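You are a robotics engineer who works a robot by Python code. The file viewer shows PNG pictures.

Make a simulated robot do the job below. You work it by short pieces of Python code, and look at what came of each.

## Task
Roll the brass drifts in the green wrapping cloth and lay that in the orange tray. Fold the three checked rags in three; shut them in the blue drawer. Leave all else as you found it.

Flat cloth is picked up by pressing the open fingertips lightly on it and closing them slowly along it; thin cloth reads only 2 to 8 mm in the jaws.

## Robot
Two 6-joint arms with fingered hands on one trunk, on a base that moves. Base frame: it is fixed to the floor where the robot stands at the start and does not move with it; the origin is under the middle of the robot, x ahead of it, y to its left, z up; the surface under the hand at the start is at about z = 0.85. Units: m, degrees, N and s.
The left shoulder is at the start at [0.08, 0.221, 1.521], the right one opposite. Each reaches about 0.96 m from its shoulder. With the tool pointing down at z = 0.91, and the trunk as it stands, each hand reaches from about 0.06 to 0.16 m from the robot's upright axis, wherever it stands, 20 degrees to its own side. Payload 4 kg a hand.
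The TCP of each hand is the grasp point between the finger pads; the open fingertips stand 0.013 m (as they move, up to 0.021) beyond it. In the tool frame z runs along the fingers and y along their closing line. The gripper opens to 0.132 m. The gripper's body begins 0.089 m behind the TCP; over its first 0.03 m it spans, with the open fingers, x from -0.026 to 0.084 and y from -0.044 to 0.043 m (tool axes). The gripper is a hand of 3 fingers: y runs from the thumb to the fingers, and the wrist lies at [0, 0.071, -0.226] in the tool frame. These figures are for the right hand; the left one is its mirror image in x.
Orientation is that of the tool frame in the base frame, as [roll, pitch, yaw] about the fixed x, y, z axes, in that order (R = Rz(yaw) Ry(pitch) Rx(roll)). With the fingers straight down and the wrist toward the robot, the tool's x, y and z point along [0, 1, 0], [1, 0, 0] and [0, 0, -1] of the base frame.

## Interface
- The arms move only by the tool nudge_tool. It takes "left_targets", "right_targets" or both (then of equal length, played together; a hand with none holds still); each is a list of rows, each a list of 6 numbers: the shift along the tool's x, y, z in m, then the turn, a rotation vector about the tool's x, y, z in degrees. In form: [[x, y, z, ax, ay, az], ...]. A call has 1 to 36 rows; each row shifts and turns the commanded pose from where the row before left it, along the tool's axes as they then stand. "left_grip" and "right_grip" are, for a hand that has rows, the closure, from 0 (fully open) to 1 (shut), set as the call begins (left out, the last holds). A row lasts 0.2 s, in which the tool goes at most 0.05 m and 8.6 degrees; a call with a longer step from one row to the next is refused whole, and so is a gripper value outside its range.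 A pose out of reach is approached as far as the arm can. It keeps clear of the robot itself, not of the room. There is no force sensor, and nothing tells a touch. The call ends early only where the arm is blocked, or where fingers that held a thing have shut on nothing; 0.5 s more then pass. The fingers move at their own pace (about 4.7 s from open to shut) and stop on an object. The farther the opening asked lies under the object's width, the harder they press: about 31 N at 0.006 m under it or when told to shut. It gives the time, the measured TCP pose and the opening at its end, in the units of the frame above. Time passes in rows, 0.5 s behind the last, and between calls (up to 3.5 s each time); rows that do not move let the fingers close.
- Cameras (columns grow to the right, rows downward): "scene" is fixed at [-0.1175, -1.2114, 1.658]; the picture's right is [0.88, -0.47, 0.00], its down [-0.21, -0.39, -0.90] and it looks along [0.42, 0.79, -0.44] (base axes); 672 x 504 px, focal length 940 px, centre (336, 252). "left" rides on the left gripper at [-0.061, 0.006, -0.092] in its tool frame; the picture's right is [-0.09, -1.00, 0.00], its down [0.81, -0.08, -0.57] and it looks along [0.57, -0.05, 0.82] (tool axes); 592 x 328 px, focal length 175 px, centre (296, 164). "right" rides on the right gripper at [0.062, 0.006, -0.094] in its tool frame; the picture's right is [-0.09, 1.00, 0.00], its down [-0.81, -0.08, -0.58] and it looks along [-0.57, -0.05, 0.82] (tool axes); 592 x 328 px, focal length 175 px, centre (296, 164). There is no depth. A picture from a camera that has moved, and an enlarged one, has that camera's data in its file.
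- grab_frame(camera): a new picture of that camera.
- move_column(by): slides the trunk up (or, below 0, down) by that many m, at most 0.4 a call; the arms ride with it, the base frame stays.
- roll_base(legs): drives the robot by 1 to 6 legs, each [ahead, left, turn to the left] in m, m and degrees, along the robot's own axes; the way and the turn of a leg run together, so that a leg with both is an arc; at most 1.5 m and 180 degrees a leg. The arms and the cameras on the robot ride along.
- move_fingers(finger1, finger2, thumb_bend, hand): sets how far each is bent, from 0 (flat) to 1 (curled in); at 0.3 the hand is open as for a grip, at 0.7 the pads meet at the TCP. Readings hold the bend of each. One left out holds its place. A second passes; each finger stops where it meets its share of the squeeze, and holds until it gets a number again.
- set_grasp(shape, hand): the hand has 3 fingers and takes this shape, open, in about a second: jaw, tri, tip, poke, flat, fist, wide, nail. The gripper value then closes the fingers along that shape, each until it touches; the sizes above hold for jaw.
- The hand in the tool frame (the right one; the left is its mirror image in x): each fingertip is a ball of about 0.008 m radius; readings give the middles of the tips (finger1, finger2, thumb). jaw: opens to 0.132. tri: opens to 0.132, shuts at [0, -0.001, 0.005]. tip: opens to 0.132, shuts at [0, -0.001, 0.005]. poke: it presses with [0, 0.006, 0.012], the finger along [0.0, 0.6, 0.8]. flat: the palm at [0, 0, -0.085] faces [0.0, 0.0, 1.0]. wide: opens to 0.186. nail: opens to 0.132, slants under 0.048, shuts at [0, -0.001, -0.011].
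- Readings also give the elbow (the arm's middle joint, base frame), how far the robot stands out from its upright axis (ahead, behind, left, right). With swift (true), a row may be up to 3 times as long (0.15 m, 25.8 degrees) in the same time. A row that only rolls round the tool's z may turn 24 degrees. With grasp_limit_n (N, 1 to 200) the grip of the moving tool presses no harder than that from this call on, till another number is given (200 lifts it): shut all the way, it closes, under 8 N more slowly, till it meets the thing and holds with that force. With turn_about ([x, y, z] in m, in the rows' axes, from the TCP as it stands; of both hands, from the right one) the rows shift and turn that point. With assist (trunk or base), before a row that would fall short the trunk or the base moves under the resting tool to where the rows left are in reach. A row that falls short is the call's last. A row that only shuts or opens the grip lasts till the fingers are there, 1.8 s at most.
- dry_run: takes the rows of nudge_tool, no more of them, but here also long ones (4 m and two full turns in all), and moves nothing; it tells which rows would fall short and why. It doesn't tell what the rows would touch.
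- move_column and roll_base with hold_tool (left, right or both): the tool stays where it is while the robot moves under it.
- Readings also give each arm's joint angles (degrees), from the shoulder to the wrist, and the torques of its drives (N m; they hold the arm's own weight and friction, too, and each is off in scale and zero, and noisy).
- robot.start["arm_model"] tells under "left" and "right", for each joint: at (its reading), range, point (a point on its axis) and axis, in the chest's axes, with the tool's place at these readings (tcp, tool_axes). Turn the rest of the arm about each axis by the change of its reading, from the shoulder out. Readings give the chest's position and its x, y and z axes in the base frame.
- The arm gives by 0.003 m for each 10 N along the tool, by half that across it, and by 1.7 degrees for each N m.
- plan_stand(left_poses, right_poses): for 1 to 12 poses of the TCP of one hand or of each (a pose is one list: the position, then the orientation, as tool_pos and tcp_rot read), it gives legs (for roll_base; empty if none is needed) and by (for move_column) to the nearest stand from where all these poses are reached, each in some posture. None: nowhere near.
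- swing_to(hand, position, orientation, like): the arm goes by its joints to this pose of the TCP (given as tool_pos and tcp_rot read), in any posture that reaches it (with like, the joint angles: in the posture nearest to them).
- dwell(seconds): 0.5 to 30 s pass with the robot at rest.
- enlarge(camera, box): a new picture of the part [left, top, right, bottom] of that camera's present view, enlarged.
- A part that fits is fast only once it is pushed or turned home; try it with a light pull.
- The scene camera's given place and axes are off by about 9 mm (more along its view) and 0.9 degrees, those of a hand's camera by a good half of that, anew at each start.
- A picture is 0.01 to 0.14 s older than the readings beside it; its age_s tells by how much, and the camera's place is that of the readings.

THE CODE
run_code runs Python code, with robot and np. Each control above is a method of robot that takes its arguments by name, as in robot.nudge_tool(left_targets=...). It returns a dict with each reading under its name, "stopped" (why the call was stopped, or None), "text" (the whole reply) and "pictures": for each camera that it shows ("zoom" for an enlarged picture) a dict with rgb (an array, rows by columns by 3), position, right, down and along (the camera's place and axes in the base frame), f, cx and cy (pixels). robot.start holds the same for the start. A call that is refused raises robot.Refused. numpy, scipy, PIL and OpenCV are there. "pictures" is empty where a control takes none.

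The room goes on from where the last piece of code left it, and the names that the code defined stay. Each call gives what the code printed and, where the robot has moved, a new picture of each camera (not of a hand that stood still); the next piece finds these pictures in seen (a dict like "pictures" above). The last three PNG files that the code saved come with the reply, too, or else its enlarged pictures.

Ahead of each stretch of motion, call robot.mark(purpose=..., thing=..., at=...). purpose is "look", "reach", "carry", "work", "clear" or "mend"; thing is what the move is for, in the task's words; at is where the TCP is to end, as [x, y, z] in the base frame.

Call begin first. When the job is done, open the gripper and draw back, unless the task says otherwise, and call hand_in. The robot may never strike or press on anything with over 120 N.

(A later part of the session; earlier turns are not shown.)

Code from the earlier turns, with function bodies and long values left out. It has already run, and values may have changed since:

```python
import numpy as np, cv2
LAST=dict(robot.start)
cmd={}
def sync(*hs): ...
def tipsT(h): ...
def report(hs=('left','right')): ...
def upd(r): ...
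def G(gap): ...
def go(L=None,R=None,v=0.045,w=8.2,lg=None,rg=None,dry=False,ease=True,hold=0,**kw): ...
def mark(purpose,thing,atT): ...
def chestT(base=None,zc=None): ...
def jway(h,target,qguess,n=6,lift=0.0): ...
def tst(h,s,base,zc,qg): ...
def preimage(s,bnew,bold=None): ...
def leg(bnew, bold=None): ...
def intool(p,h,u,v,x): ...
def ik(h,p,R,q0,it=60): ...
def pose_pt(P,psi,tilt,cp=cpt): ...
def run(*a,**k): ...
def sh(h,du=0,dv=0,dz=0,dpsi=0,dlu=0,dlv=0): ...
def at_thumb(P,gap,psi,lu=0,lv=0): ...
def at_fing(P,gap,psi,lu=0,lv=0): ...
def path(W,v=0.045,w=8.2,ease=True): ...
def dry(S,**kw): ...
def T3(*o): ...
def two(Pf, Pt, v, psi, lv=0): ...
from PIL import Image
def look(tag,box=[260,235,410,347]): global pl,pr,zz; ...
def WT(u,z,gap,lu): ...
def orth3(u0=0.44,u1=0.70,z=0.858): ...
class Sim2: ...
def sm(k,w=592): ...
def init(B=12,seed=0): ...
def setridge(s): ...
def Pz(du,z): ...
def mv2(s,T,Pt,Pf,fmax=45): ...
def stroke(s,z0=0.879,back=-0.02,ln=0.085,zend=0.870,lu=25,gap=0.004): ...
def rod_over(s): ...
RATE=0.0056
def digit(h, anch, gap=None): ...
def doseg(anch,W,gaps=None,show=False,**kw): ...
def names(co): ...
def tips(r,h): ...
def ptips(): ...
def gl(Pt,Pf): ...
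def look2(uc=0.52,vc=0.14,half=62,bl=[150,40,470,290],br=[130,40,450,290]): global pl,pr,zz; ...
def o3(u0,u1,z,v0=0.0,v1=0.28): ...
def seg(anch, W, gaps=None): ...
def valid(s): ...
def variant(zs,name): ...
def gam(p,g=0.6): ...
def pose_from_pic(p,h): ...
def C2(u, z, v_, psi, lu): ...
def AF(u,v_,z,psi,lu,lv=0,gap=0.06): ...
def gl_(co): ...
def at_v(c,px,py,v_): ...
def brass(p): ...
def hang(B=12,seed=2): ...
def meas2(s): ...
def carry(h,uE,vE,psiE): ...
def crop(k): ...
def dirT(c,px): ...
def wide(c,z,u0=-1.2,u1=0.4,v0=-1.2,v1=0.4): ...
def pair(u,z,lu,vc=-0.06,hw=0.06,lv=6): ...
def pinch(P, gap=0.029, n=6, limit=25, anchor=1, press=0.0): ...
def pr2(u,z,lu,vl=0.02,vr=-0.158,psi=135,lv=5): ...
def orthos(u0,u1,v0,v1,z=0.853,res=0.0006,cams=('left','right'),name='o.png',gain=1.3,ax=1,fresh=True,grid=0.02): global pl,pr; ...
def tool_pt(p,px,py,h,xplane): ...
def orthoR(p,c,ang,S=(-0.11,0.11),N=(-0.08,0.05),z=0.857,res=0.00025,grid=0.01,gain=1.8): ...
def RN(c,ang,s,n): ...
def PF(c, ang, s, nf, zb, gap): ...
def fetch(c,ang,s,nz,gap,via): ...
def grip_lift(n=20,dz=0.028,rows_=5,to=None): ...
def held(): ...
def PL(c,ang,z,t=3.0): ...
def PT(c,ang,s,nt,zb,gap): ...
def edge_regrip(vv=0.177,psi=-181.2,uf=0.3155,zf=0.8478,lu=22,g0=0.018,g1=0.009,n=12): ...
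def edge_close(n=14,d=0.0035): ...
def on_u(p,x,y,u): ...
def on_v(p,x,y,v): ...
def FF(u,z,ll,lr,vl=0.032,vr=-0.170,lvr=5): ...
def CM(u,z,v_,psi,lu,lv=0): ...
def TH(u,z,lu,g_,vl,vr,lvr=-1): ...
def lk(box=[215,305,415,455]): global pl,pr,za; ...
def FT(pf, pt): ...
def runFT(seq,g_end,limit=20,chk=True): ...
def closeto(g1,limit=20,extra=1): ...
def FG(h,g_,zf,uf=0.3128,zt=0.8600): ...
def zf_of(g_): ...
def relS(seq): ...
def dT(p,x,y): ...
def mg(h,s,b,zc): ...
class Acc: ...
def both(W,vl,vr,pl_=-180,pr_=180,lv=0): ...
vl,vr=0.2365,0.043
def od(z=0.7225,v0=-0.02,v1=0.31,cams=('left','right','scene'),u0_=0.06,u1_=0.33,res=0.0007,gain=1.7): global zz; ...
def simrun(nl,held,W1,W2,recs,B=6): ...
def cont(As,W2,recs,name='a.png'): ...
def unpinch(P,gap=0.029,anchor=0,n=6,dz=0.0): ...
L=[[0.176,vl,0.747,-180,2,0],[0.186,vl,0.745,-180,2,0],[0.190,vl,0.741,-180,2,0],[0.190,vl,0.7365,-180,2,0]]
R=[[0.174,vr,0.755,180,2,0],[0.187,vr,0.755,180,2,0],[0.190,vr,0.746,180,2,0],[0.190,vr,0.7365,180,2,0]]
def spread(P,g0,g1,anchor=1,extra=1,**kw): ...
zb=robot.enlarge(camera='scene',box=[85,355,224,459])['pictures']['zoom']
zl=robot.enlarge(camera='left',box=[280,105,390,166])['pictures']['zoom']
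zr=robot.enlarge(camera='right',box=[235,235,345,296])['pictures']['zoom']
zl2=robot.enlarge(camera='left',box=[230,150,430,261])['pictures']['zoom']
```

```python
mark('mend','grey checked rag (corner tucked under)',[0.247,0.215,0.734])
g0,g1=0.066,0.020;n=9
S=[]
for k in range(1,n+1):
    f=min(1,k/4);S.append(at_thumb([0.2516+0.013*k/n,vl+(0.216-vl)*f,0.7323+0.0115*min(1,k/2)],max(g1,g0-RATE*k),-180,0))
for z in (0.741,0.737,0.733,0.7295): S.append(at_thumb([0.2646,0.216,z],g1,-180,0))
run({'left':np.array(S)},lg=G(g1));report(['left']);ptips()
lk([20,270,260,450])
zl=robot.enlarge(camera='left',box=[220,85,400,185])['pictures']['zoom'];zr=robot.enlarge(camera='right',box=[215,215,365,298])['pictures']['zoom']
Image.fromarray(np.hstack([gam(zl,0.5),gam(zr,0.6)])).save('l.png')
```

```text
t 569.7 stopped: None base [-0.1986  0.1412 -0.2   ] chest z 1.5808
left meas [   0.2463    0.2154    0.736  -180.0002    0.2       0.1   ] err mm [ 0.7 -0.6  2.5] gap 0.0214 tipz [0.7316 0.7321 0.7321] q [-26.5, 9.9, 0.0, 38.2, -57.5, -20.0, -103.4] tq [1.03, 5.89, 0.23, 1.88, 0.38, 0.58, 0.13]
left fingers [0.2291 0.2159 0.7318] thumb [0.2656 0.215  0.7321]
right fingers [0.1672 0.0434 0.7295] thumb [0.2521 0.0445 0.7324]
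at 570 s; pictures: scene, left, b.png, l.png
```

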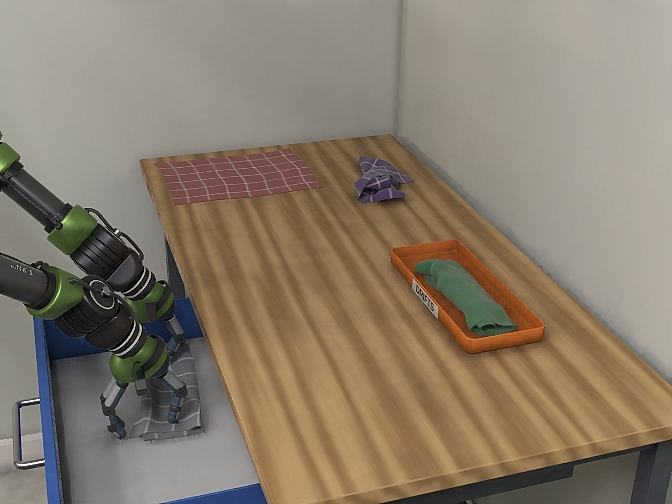

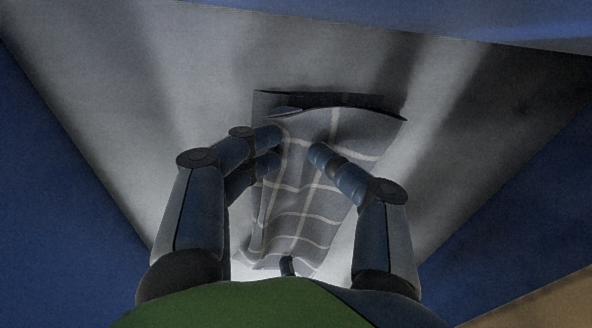

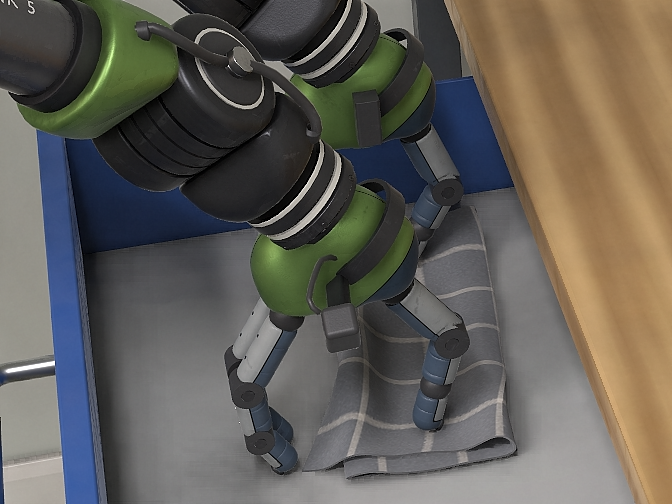

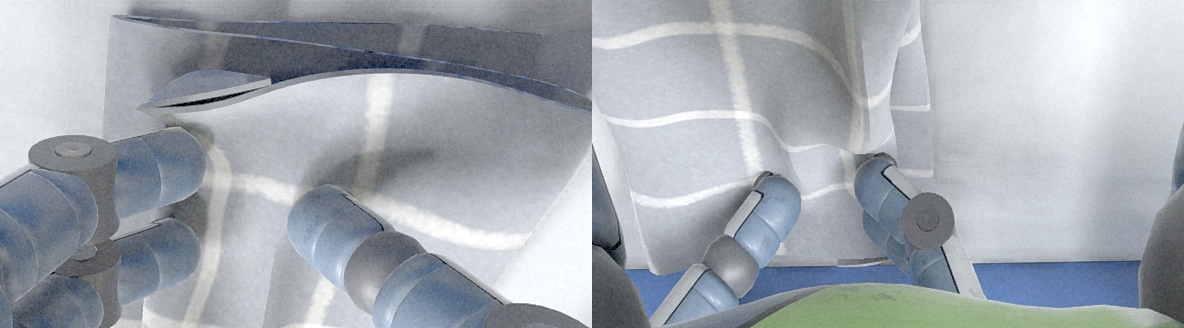

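```python
mark('work','grey checked rag (smooth the top layer)',[0.235,0.215,0.736])
spread(['left'],0.020,0.044,anchor=0);report(['left']);ptips()
go(L=[sh('left',dz=0.018)],v=0.009)
lk([20,270,260,450])
zl=robot.enlarge(camera='left',box=[210,85,410,196])['pictures']['zoom'];zr=robot.enlarge(camera='right',box=[215,205,365,288])['pictures']['zoom']
Image.fromarray(np.hstack([gam(zl,0.5),gam(zr,0.6)])).save('l.png')
od(z=0.728,res=0.0005,u0_=0.14,u1_=0.32,v0=0.0,v1=0.28,cams=('left','right'),gain=1.8)
```

```text
t 571.4 stopped: None base [-0.1985  0.1411 -0.2   ] chest z 1.5805
left meas [   0.2339    0.2155    0.7338 -180.        0.2      -0.    ] err mm [ 0.3 -0.5  0.3] gap 0.022 tipz [0.7315 0.7309 0.7324] q [-27.5, 7.6, 0.0, 41.1, -56.8, -20.9, -103.4] tq [0.22, 7.39, 0.26, 4.46, 0.18, 0.17, -0.02]
left fingers [0.2218 0.216  0.7312] thumb [0.2481 0.2151 0.7324]
right fingers [0.1679 0.0435 0.7298] thumb [0.251  0.0438 0.7321]
at 573 s; pictures: scene, left, b.png, l.png, o.png
```

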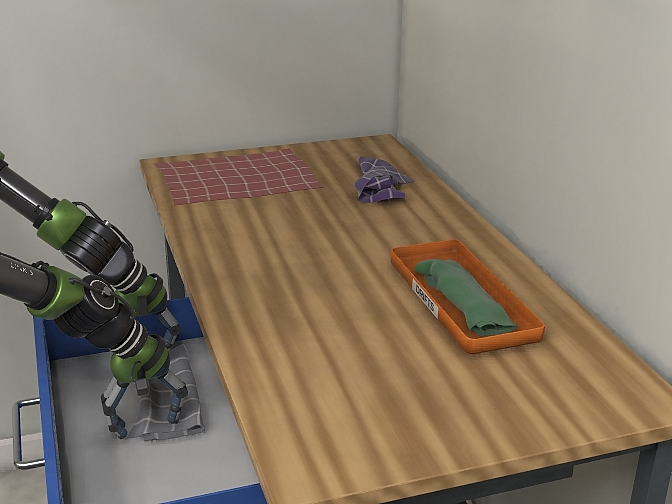

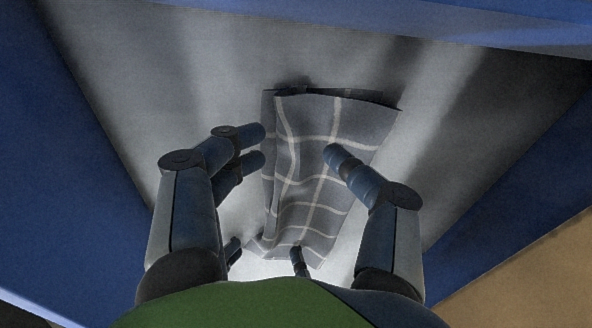

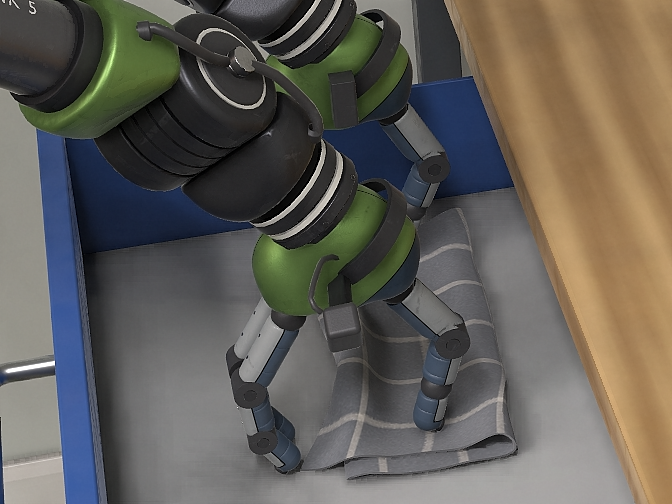

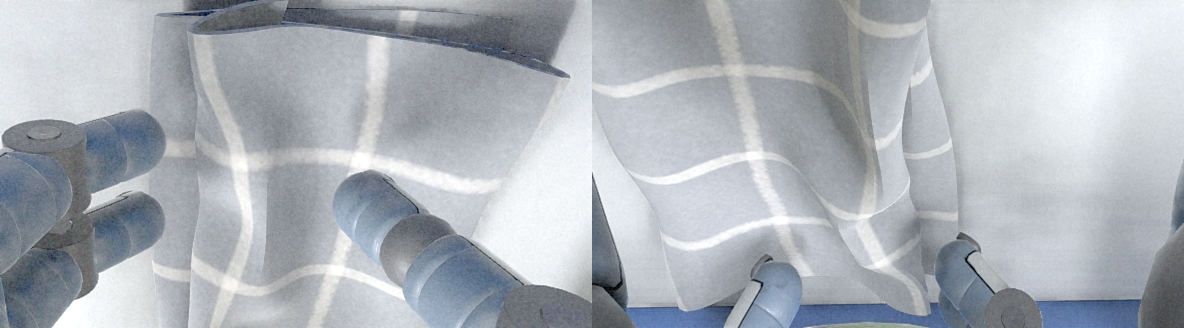

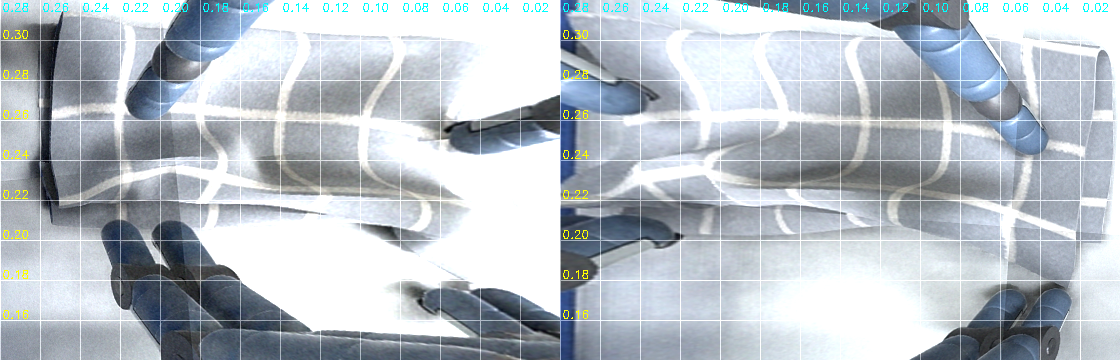

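```python
mark('mend','grey checked rag (smooth the top layer)',[0.22,0.208,0.735])
g=0.026
go(L=[AF(0.214,0.211,0.7465,-180,0,0,g),AF(0.2235,0.208,0.742,-180,0,0,g),AF(0.2245,0.208,0.7345,-180,0,0,g),AF(0.2245,0.208,0.7295,-180,0,0,g)],v=[0.008,0.006,0.006,0.004],lg=G(g));report(['left']);ptips()
spread(['left'],g,0.072,anchor=0,extra=2);report(['left']);ptips();print(LAST['left_bend'],LAST['left_fingertips'])
lk([20,270,260,450])
zl=robot.enlarge(camera='left',box=[210,85,410,196])['pictures']['zoom'];zr=robot.enlarge(camera='right',box=[215,205,365,288])['pictures']['zoom']
Image.fromarray(np.hstack([gam(zl,0.5),gam(zr,0.6)])).save('l.png')
od(z=0.726,res=0.0005,u0_=0.14,u1_=0.32,v0=0.0,v1=0.28,cams=('left','right'),gain=1.8)
```

```text
t 574.5 stopped: None base [-0.1986  0.1412 -0.2   ] chest z 1.5808
left meas [   0.2463    0.2074    0.7362 -180.        0.1      -0.    ] err mm [ 0.8 -0.6  1.7] gap 0.0266 tipz [0.7326 0.731  0.7317] q [-27.7, 10.7, 0.0, 37.2, -58.2, -20.6, -101.7] tq [0.06, 8.27, 0.14, 2.84, 0.23, 0.58, 0.14]
left fingers [0.2261 0.2076 0.7318] thumb [0.2681 0.2067 0.7317]
right fingers [0.1676 0.0432 0.7297] thumb [0.2507 0.0437 0.7318]
t 577.2 stopped: None base [-0.1984  0.1411 -0.2   ] chest z 1.5806
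left meas [   0.2229    0.2072    0.7356 -179.8998   -0.2002    0.0997] err mm [ 0.4 -0.8  1.1] gap 0.0427 tipz [0.7323 0.7313 0.731 ] q [-29.6, 6.4, 0.0, 43.2, -54.8, -22.9, -103.9] tq [0.76, 7.55, 0.25, 3.71, -0.13, 0.25, 0.04]
left fingers [0.1941 0.2065 0.7318] thumb [0.2511 0.2077 0.731 ]
right fingers [0.1679 0.0432 0.7297] thumb [0.2509 0.0437 0.7318]
[0.58, 0.57, 0.58] [[-0.0115, 0.0281, 0.0034], [0.0128, 0.0294, 0.0044], [-0.0005, -0.0282, 0.0045]]
at 577 s; pictures: scene, left, b.png, l.png, o.png
```

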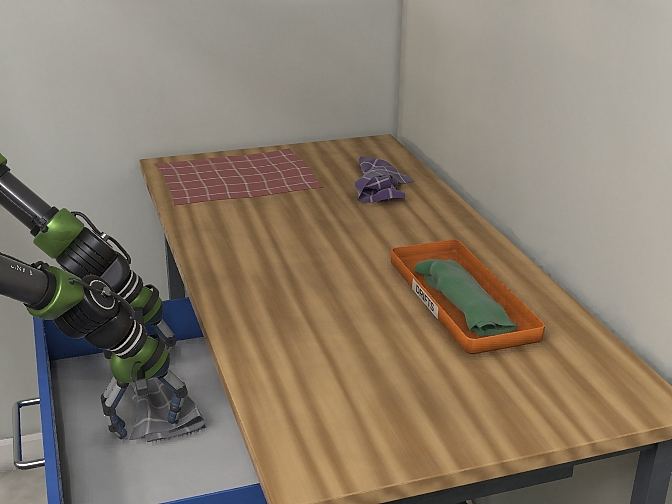

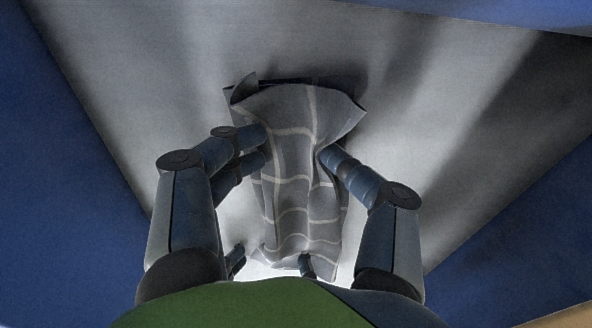

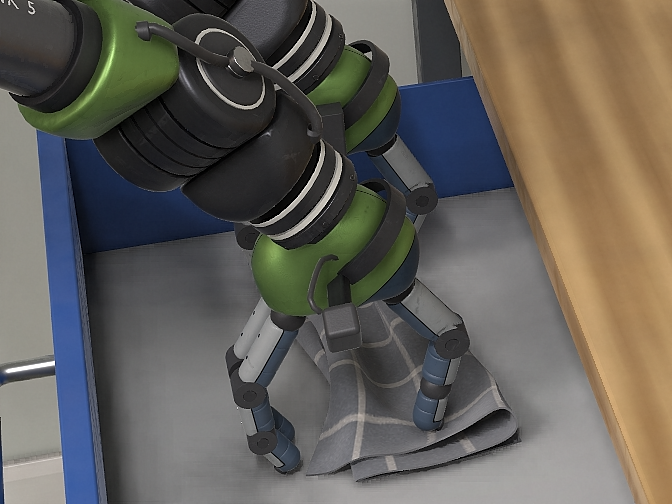

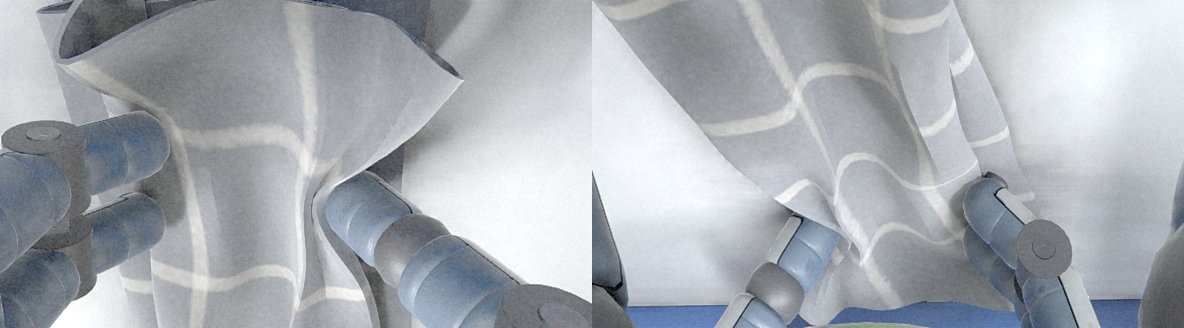

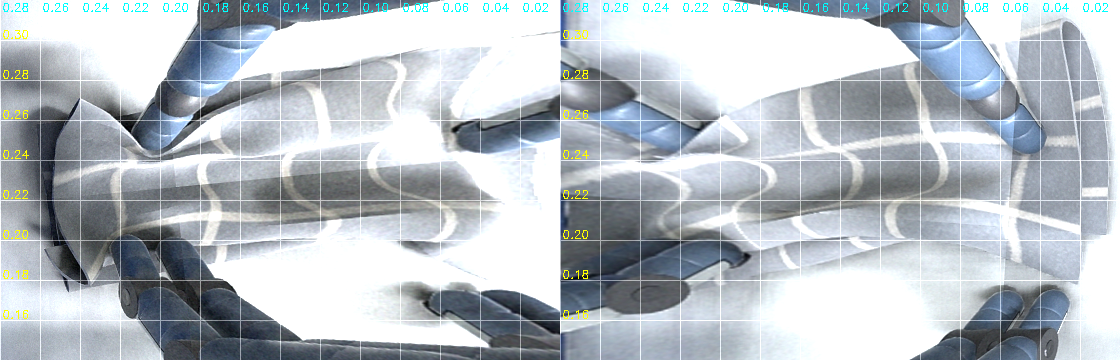

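```python
mark('mend','grey checked rag (bunched at the left)',[0.22,0.14,0.775])
go(L=[sh('left',dz=0.015),[0.225,0.215,0.775,-180,3,0]],R=[sh('right',dz=0.015),[0.225,0.043,0.775,180,3,0]],v=[0.008,0.015]);report()
lk([20,270,260,450])
od(z=0.726,res=0.0005,u0_=0.14,u1_=0.32,v0=0.0,v1=0.28,cams=('left','right'),gain=1.8)
```

```text
t 579.0 stopped: None base [-0.1985  0.1411 -0.2   ] chest z 1.5805
left meas [   0.2249    0.2147    0.7744 -179.9924    2.9      -0.2997] err mm [-0.1 -0.3 -0.6] gap 0.0712 tipz [0.7667 0.7669 0.7726] q [-29.2, -1.6, 0.0, 60.8, -45.7, -27.3, -115.4] tq [0.3, 7.1, 0.41, 6.6, -0.2, 0.41, -0.04]
right meas [  0.2256   0.0431   0.7753 180.1025   2.9002  -0.0949] err mm [0.6 0.1 0.3] gap 0.0656 tipz [0.7682 0.7681 0.7736] q [-24.9, -3.4, 0.0, 62.9, -42.4, -25.3, -121.8] tq [-0.27, 9.6, -0.01, 6.69, -0.25, 0.06, 0.0]
at 579 s; pictures: scene, right, left, l.png, b.png, o.png
```

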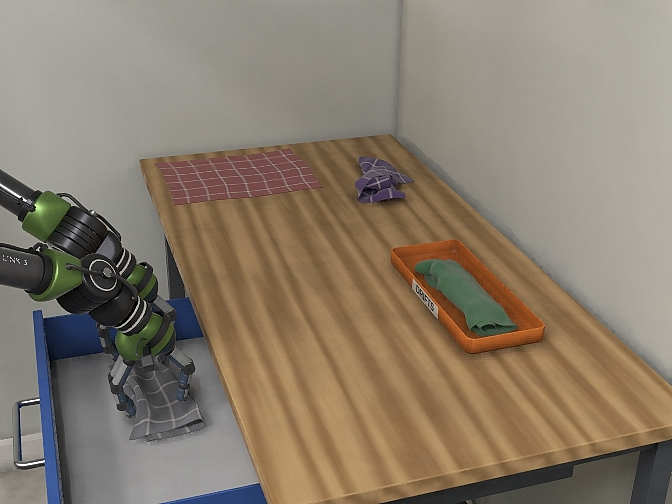

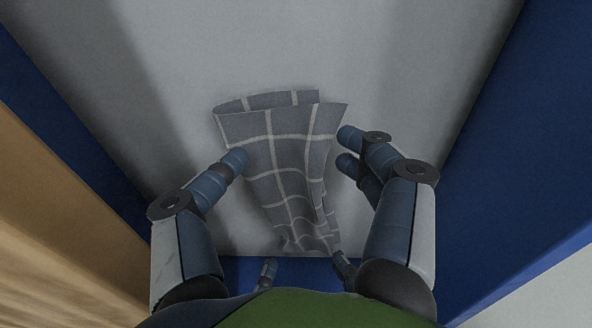

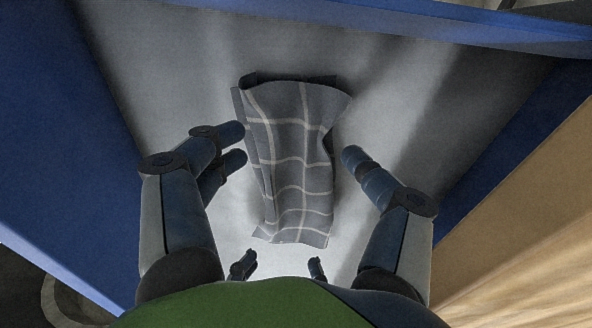

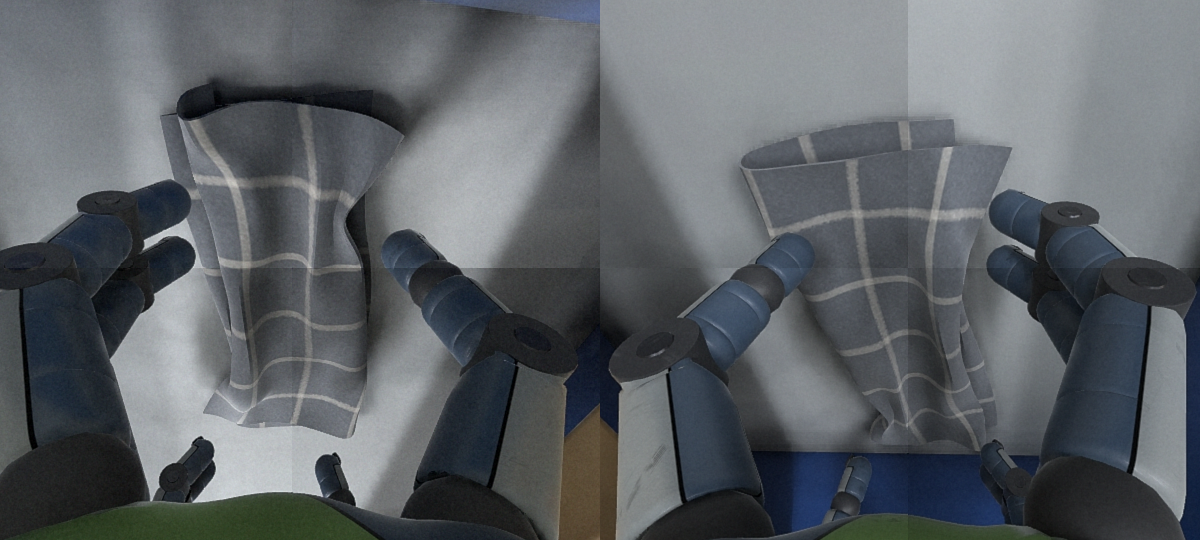

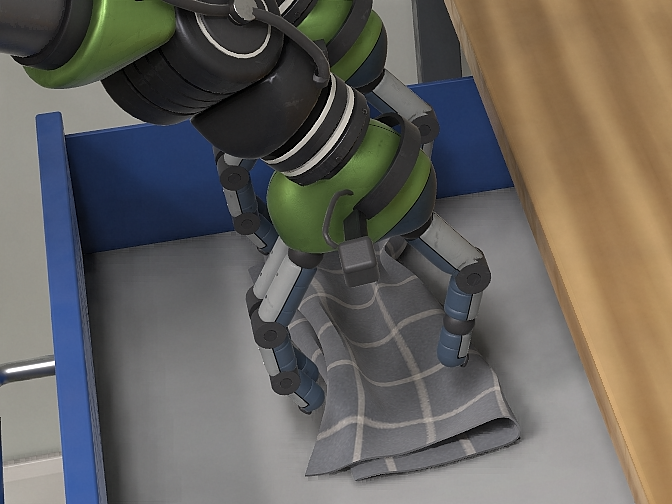

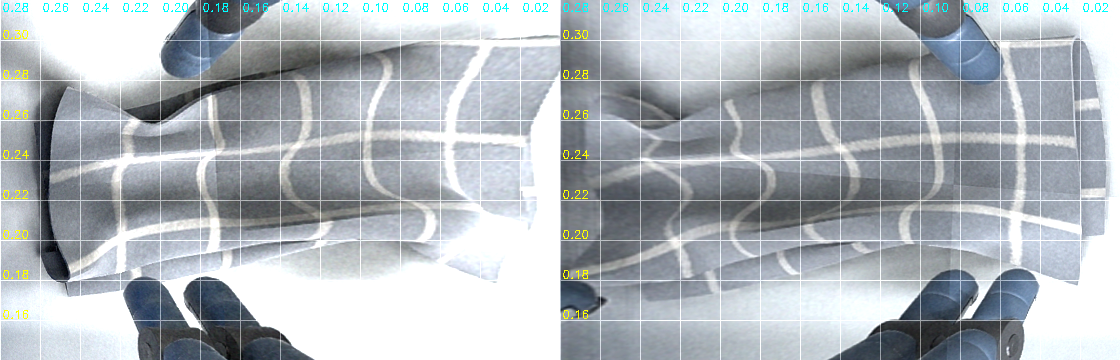

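```python
mark('mend','grey checked rag (take it up to fold it anew)',[0.20,0.15,0.74])
g=0.022
L=[[0.215,0.225,0.773,-172,2,0],[0.195,0.239,0.765,-157,0,0],[0.193,0.239,0.758,-156,0,0]]
R=[[0.222,0.050,0.773,180,2,0],[0.214,0.065,0.764,180,0,0],[0.213,0.066,0.757,180,0,0]]
S=path({'left':L,'right':R},v=0.006,w=3.2);print(len(S['left']))
if dry(S):
    run(S,lg=G(g),rg=G(g));report()
    go(L=[[0.193,0.239,0.7385,-156,0,0]],R=[[0.213,0.066,0.7372,180,0,0]],v=0.007);report();ptips()
    lk([60,330,240,465])
```

```text
10
left n 10 margins [58, 61, 61, 61, 61, 61, 61, 60, 59, 58] qend [-32.  -3.  60. -50. -44. -91.] max dq [0. 1. 2. 1. 2. 3.] elbow/wrist max u,v [-0.1   0.35  0.14  0.22]
right n 10 margins [50, 50, 50, 50, 51, 51, 51, 52, 54, 55] qend [ -29.   -0.   57.  -44.  -27. -117.] max dq [1. 1. 2. 2. 1. 2.] elbow/wrist max u,v [-0.08 -0.06  0.15  0.07]
every row is in reach
t 581.5 stopped: None base [-0.1984  0.1411 -0.2   ] chest z 1.5805
left meas [   0.1928    0.239     0.7577 -156.1       0.0405   -0.0914] err mm [-0.2  0.  -0.3] gap 0.0214 tipz [0.7524 0.7524 0.7535] q [-31.5, -1.7, 0.0, 58.1, -50.7, -43.1, -90.4] tq [1.41, 7.47, 0.31, 5.6, -0.32, 0.17, 0.02]
right meas [  0.2135   0.0669   0.7565 180.2001   0.1003  -0.0997] err mm [ 0.5  0.9 -0.5] gap 0.0218 tipz [0.7514 0.7515 0.7525] q [-29.1, 0.1, 0.0, 55.9, -44.8, -26.5, -115.5] tq [0.8, 10.22, -0.83, 5.33, -0.19, 0.15, 0.06]
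t 582.9 stopped: None base [-0.1984  0.1411 -0.2   ] chest z 1.5806
left meas [   0.1926    0.2392    0.7378 -156.1       0.0405   -0.0914] err mm [-0.4  0.2 -0.7] gap 0.0214 tipz [0.7325 0.7325 0.7336] q [-31.5, 1.4, 0.0, 50.1, -55.1, -40.1, -84.5] tq [1.32, 8.07, 0.31, 5.4, -0.25, 0.1, -0.05]
right meas [  0.2132   0.067    0.737  180.1002   0.2002  -0.0997] err mm [ 0.2  1.  -0.2] gap 0.0218 tipz [0.7319 0.732  0.7331] q [-29.1, 3.2, 0.0, 47.7, -53.2, -23.2, -106.3] tq [0.03, 11.93, -0.16, 3.86, -0.18, 0.17, -0.01]
left fingers [0.1756 0.2315 0.7325] thumb [0.2109 0.2472 0.7336]
right fingers [0.1949 0.0674 0.7319] thumb [0.2335 0.0669 0.7331]
at 583 s; pictures: scene, right, left, l.png, b.png
```

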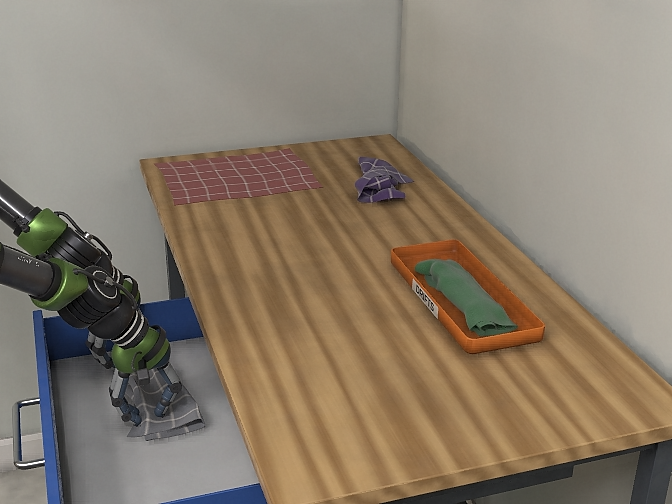

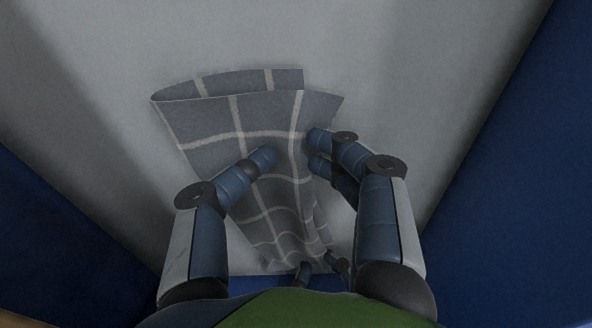

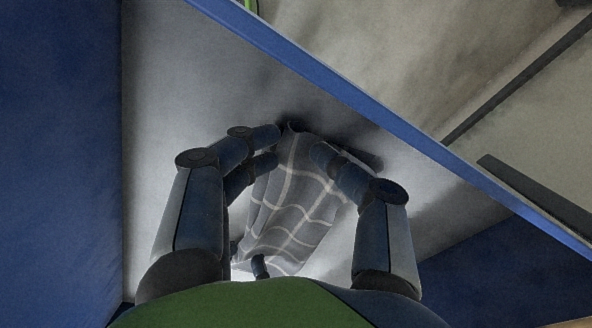

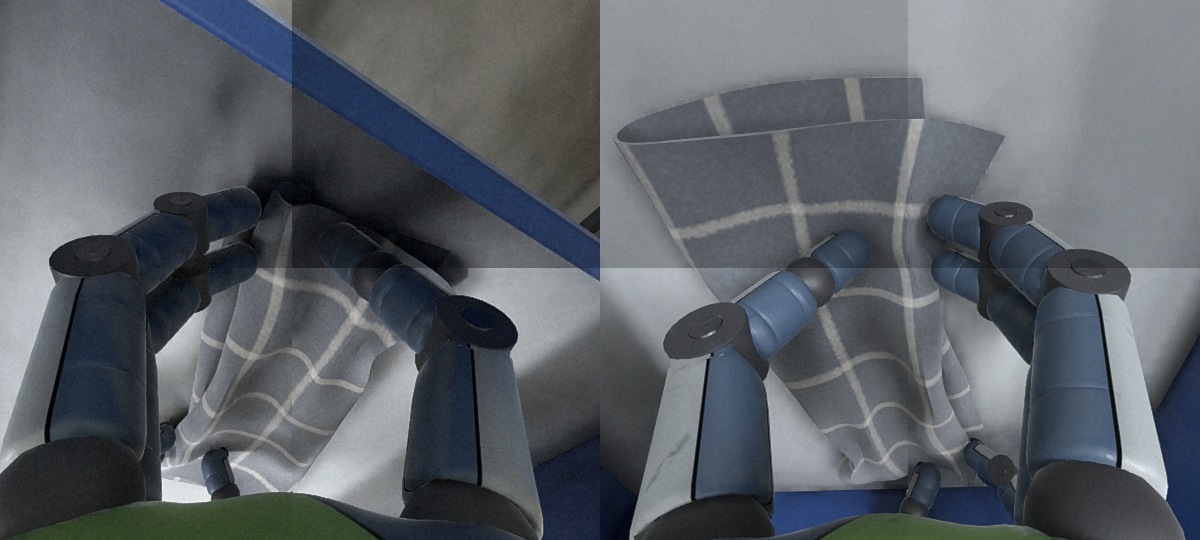

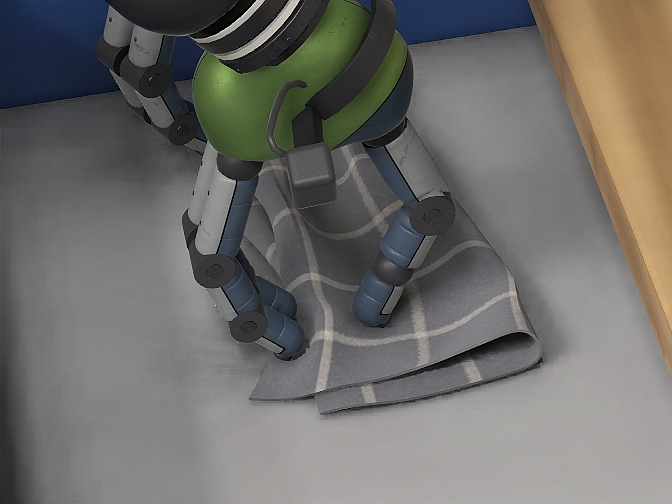

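```python
pinch(['left','right'],gap=0.022,n=6,anchor=0.5,press=-0.001);ptips()
go(L=[sh('left',dz=0.008),[0.19,0.238,0.785,-162,0,0]],R=[sh('right',dz=0.008),[0.203,0.067,0.785,181,0,0]],v=[0.006,0.014],w=3);report()
lk([60,330,240,465])
```

```text
left fingers [0.1854 0.2364 0.7324] thumb [0.1983 0.2421 0.7338]
right fingers [0.2068 0.0669 0.7322] thumb [0.2194 0.0668 0.7338]
t 587.2 stopped: None base [-0.1984  0.1411 -0.2   ] chest z 1.5805
left meas [   0.189     0.2381    0.7843 -162.       -0.1902   -0.0618] err mm [-1.   0.1 -0.7] gap 0.0 tipz [0.7785 0.7776 0.7795] q [-31.0, -5.9, 0.0, 68.1, -45.1, -43.1, -102.3] tq [1.32, 6.37, 0.21, 6.31, -0.17, 0.31, -0.06]
right meas [  0.2027   0.0674   0.7848 181.2      0.0042  -0.2   ] err mm [-0.3  0.4 -0.2] gap 0.0 tipz [0.7786 0.7783 0.7799] q [-30.0, -4.7, 0.0, 67.0, -37.0, -31.3, -124.5] tq [1.87, 10.11, -0.58, 6.36, -0.02, 0.33, -0.12]
at 587 s; pictures: scene, right, left, l.png, b.png
```

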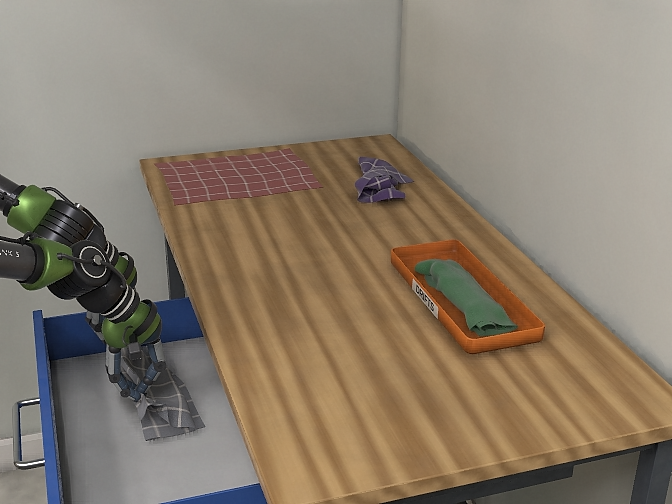

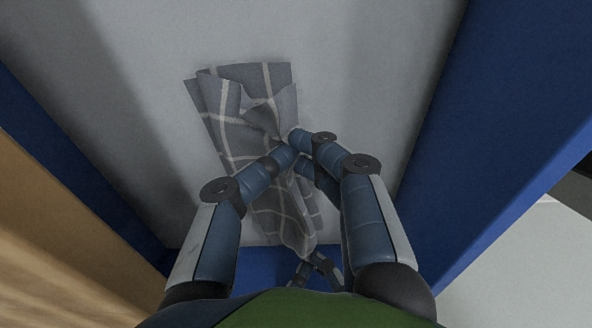

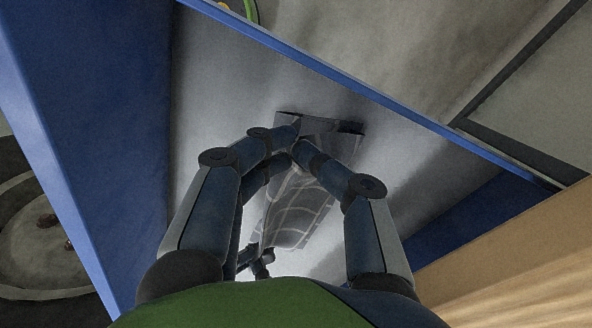

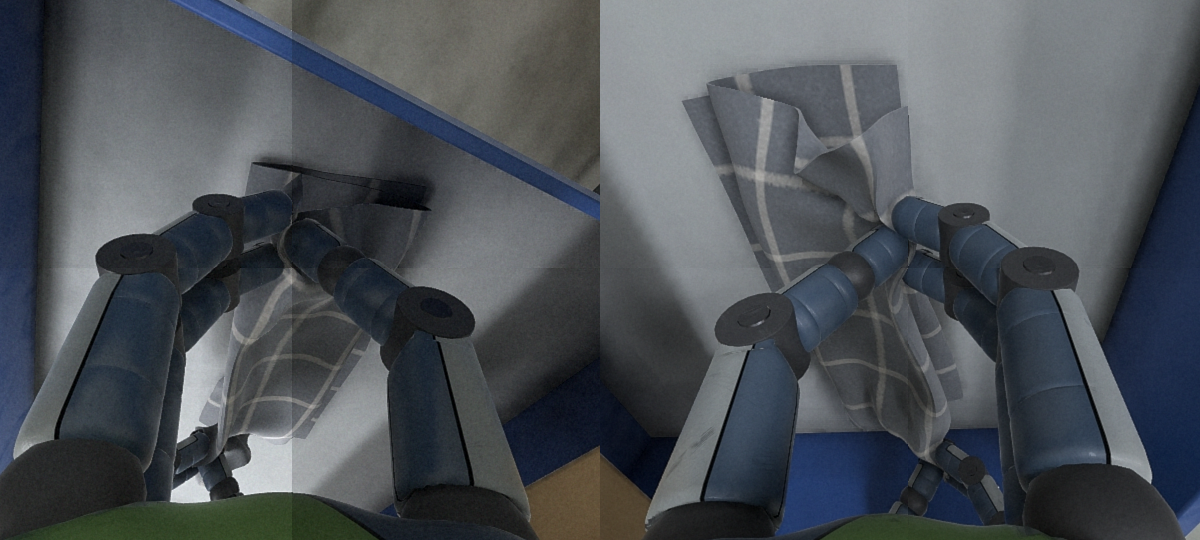

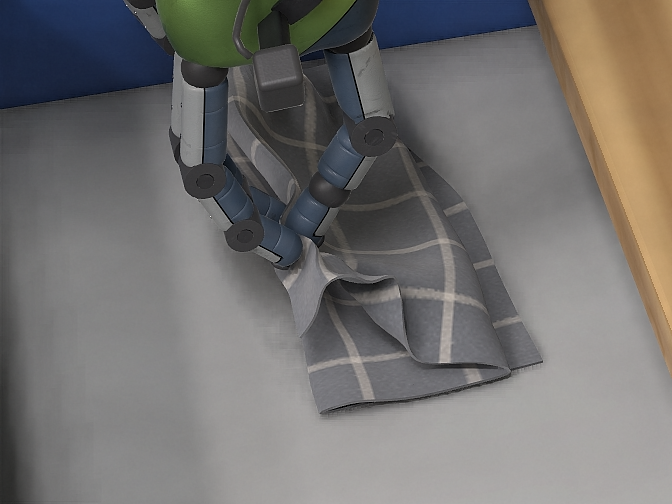

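```python
for zc in (1.58,1.52):
    print(zc)
    for u,z,lu in [(0.30,1.14,15),(0.37,1.13,20),(0.45,1.05,25),(0.55,0.95,30),(0.58,0.90,30),(0.60,0.885,35),(0.62,0.88,40),(0.43,0.863,0),(0.45,0.863,0),(0.47,0.863,0),(0.225,0.75,-15),(0.09,0.825,0),(0.09,0.825,-8)]:
        print((u,z,lu),mg('left',[u,0.237,z,-175,lu,0],(-0.1985,0.141,0),zc),mg('right',[u,0.055,z,180,lu,0],(-0.1985,0.141,0),zc))
```

```text
1.58
(0.3, 1.14, 15) (19, [-24, -5, 125, -24, -71, -153]) (15, [-25, -5, 125, -21, -69, -157])
(0.37, 1.13, 20) (19, [-21, 1, 115, -24, -61, -153]) (14, [-21, 1, 115, -21, -59, -158])
(0.45, 1.05, 25) (28, [-18, 7, 92, -31, -40, -144]) (22, [-18, 7, 91, -27, -38, -150])
(0.55, 0.95, 30) (44, [-15, 26, 46, -82, -17, -90]) (42, [-15, 26, 44, -84, -14, -91])
(0.58, 0.9, 30) (-99, None) (-99, None)
(0.6, 0.885, 35) (-99, None) (-99, None)
(0.62, 0.88, 40) (-99, None) (-99, None)
(0.43, 0.863, 0) (29, [-15, 25, 43, -25, -32, -143]) (22, [-16, 26, 41, -21, -30, -150])
(0.45, 0.863, 0) (31, [-15, 31, 33, -27, -28, -140]) (25, [-15, 32, 30, -23, -25, -147])
(0.47, 0.863, 0) (10, [-14, 42, 12, -39, -19, -128]) (-99, None)
(0.225, 0.75, -15) (33, [-22, 10, 45, -21, -34, -139]) (27, [-22, 11, 43, -17, -32, -145])
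(0.09, 0.825, 0) (43, [-44, -23, 91, -41, -47, -108]) (44, [-44, -22, 90, -40, -44, -112])
(0.09, 0.825, -8) (46, [-38, -20, 90, -29, -49, -122]) (45, [-38, -20, 89, -27, -47, -127])
1.52
(0.3, 1.14, 15) (15, [-24, 0, 132, -23, -81, -157]) (11, [-25, 0, 131, -20, -80, -161])
(0.37, 1.13, 20) (15, [-21, 5, 121, -22, -70, -157]) (10, [-21, 5, 121, -20, -69, -162])
(0.45, 1.05, 25) (22, [-18, 8, 100, -26, -49, -150]) (16, [-18, 9, 100, -23, -47, -156])
(0.55, 0.95, 30) (48, [-15, 21, 63, -49, -23, -124]) (41, [-15, 22, 62, -45, -20, -131])
(0.58, 0.9, 30) (34, [-14, 32, 36, -91, -16, -80]) (32, [-14, 34, 34, -97, -14, -77])
(0.6, 0.885, 35) (-99, None) (-99, None)
(0.62, 0.88, 40) (-99, None) (-99, None)
(0.43, 0.863, 0) (21, [-15, 20, 62, -18, -45, -151]) (15, [-16, 20, 61, -15, -43, -157])
(0.45, 0.863, 0) (21, [-15, 24, 56, -19, -43, -151]) (15, [-15, 24, 54, -15, -41, -157])
(0.47, 0.863, 0) (22, [-14, 28, 49, -19, -40, -150]) (15, [-15, 29, 47, -15, -38, -157])
(0.225, 0.75, -15) (27, [-21, 2, 67, -16, -48, -145]) (21, [-22, 3, 66, -13, -46, -151])
(0.09, 0.825, 0) (39, [-44, -27, 104, -36, -54, -115]) (40, [-44, -26, 103, -35, -52, -120])
(0.09, 0.825, -8) (42, [-38, -24, 103, -26, -58, -128]) (40, [-38, -23, 102, -23, -56, -132])
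at 587 s; pictures: none, as the robot has not moved
```

```python
mark('mend','grey checked rag (spread it on the table again)',[0.29,0.15,1.13])
r=upd(robot.move_column(by=-0.06,hold_tool='both'));print(r['stopped']);sync();report()
L=[[0.19,0.239,0.88,-170,4,0],[0.215,0.241,1.0,-174,9,0],[0.27,0.242,1.10,-175,13,0],[0.295,0.242,1.135,-175,15,0]]
R=[[0.195,0.066,0.88,180,4,0],[0.215,0.065,1.0,180,9,0],[0.27,0.065,1.10,180,13,0],[0.295,0.065,1.135,180,15,0]]
S=path({'left':L,'right':R},v=[0.025,0.035,0.03,0.015])
if dry(S):
    run(S);report();lk([20,60,380,330])
```

```text
None
t 589.0 stopped: None base [-0.1984  0.1411 -0.2   ] chest z 1.523
left meas [   0.1897    0.2387    0.7843 -162.       -0.1902   -0.0618] err mm [0. 0. 0.] gap 0.0 tipz [0.7785 0.7776 0.7795] q [-30.8, -10.6, 0.0, 83.5, -38.3, -51.0, -112.3] tq [1.17, 5.4, 0.12, 7.08, -0.38, 0.4, 0.0]
right meas [  0.203    0.0682   0.7854 181.2      0.0042  -0.2   ] err mm [0. 0. 0.] gap 0.0 tipz [0.7792 0.7789 0.7805] q [-30.0, -9.5, 0.0, 82.6, -28.8, -40.5, -134.5] tq [0.44, 8.56, -0.81, 6.28, -0.21, 0.46, -0.07]
left n 16 margins [53, 51, 49, 44, 39, 33, 28, 24, 21, 19, 17, 16, 15, 15, 15, 15] qend [ -24.   -2.  132.  -23.  -79. -157.] max dq [1. 3. 6. 1. 3. 4.] elbow/wrist max u,v [-0.09  0.41  0.17  0.24]
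right n 16 margins [38, 37, 36, 35, 34, 32, 30, 26, 22, 20, 19, 17, 15, 14, 13, 13] qend [ -27.   -1.  130.  -22.  -79. -159.] max dq [1. 3. 6. 1. 3. 3.] elbow/wrist max u,v [-0.08 -0.06  0.17  0.07]
every row is in reach
t 592.7 stopped: None base [-0.1984  0.1411 -0.2   ] chest z 1.523
left meas [   0.2935    0.2417    1.1359 -175.0038   14.9721   -0.2139] err mm [-1.5 -0.3  0.9] gap 0.0 tipz [1.1293 1.1299 1.1328] q [-23.8, -1.8, 0.0, 131.5, -22.7, -79.0, -156.9] tq [0.98, 7.65, 0.22, 7.27, -0.29, 0.91, -0.01]
right meas [  0.2947   0.0636   1.135  179.9735  15.1      0.1953] err mm [-0.3 -1.4  0. ] gap 0.0 tipz [1.1278 1.128  1.131 ] q [-26.3, -0.9, 0.0, 130.3, -21.7, -78.0, -159.4] tq [0.18, 11.56, -0.21, 6.91, -0.35, 0.73, 0.05]
at 593 s; pictures: scene, right, left, l.png, b.png
```

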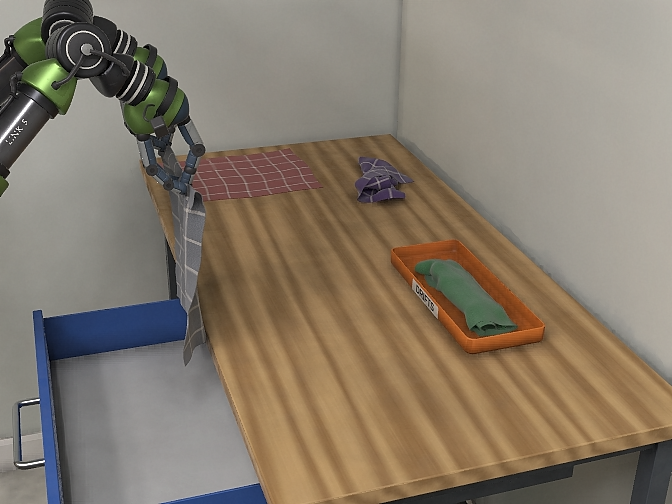

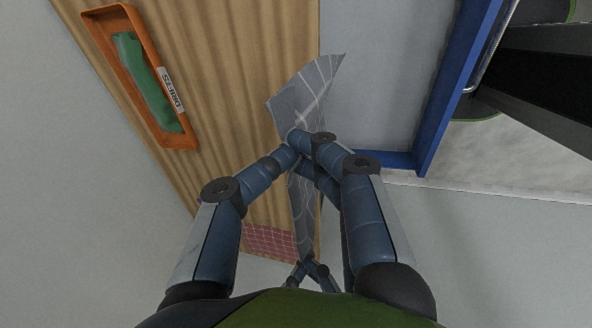

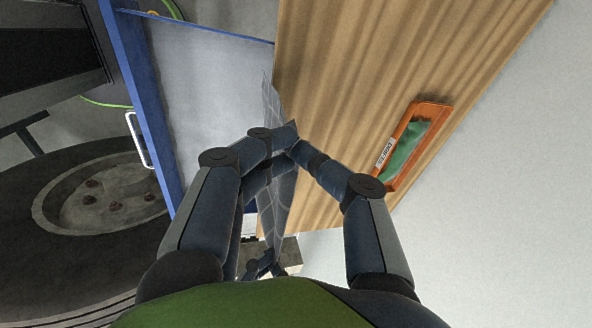

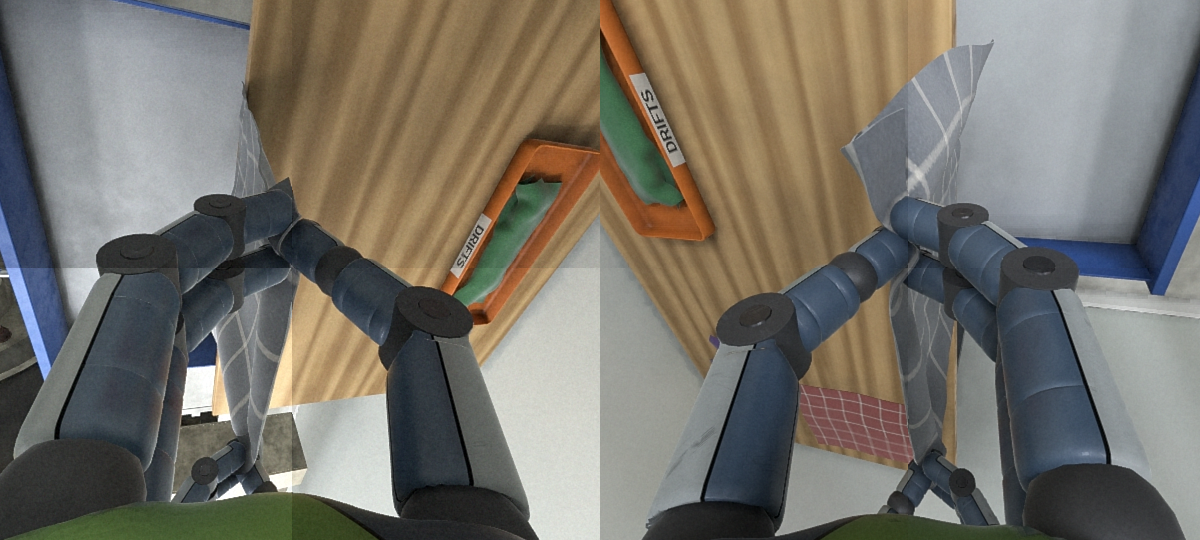

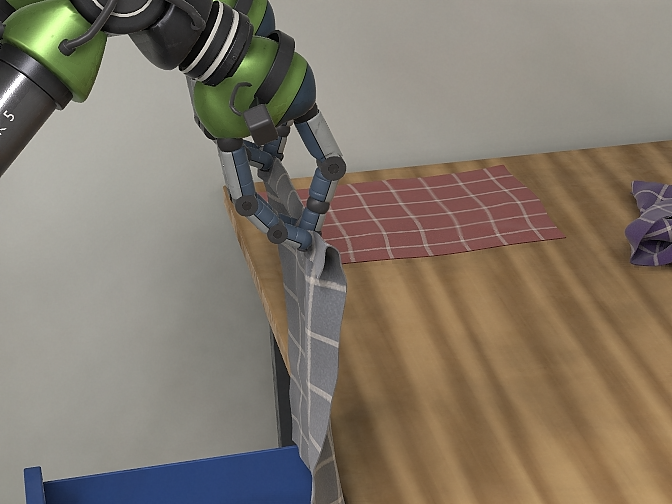

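```python
W=[(0.34,1.142,18),(0.378,1.132,20),(0.422,1.095,23),(0.502,1.014,27),(0.56,0.954,30),(0.582,0.905,30)]
S=path(both(W,0.242,0.065,pl_=-175),v=[0.016,0.016,0.02,0.025,0.025,0.018])
if dry(S):
    run(S);report();lk([170,190,390,355])
```

```text
left n 21 margins [15, 14, 14, 14, 14, 14, 15, 16, 17, 18, 20, 22, 24, 27, 31, 36, 44, 53, 48, 40, 35] qend [-13.  32.  37. -89. -16. -82.] max dq [ 1.  3.  8. 15.  5. 16.] elbow/wrist max u,v [0.11 0.35 0.41 0.24]
right n 21 margins [12, 12, 11, 11, 11, 11, 12, 13, 14, 15, 16, 18, 20, 23, 27, 32, 41, 51, 44, 35, 30] qend [ -16.   35.   32. -100.  -15.  -74.] max dq [ 1.  4.  9. 20.  5. 20.] elbow/wrist max u,v [ 0.12 -0.01  0.41  0.07]
every row is in reach
t 600.2 stopped: None base [-0.1985  0.1411 -0.2   ] chest z 1.5206
left meas [   0.5826    0.241     0.9051 -174.747    30.2173   -0.1672] err mm [ 0.6 -1.   0.1] gap 0.0 tipz [0.8973 0.8983 0.904 ] q [-13.7, 33.5, 0.0, 34.7, -94.8, -16.2, -76.1] tq [0.92, 20.76, 0.41, 7.18, -0.25, -0.13, 0.03]
right meas [  0.5832   0.0635   0.9032 179.7268  29.9991  -0.2478] err mm [ 1.2 -1.5 -1.8] gap 0.0 tipz [0.8956 0.8952 0.9016] q [-15.2, 35.6, 0.0, 30.6, -102.3, -15.1, -71.9] tq [0.61, 26.56, -0.56, 6.32, -0.42, -0.39, 0.07]
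at 600 s; pictures: scene, right, left, l.png, b.png
```

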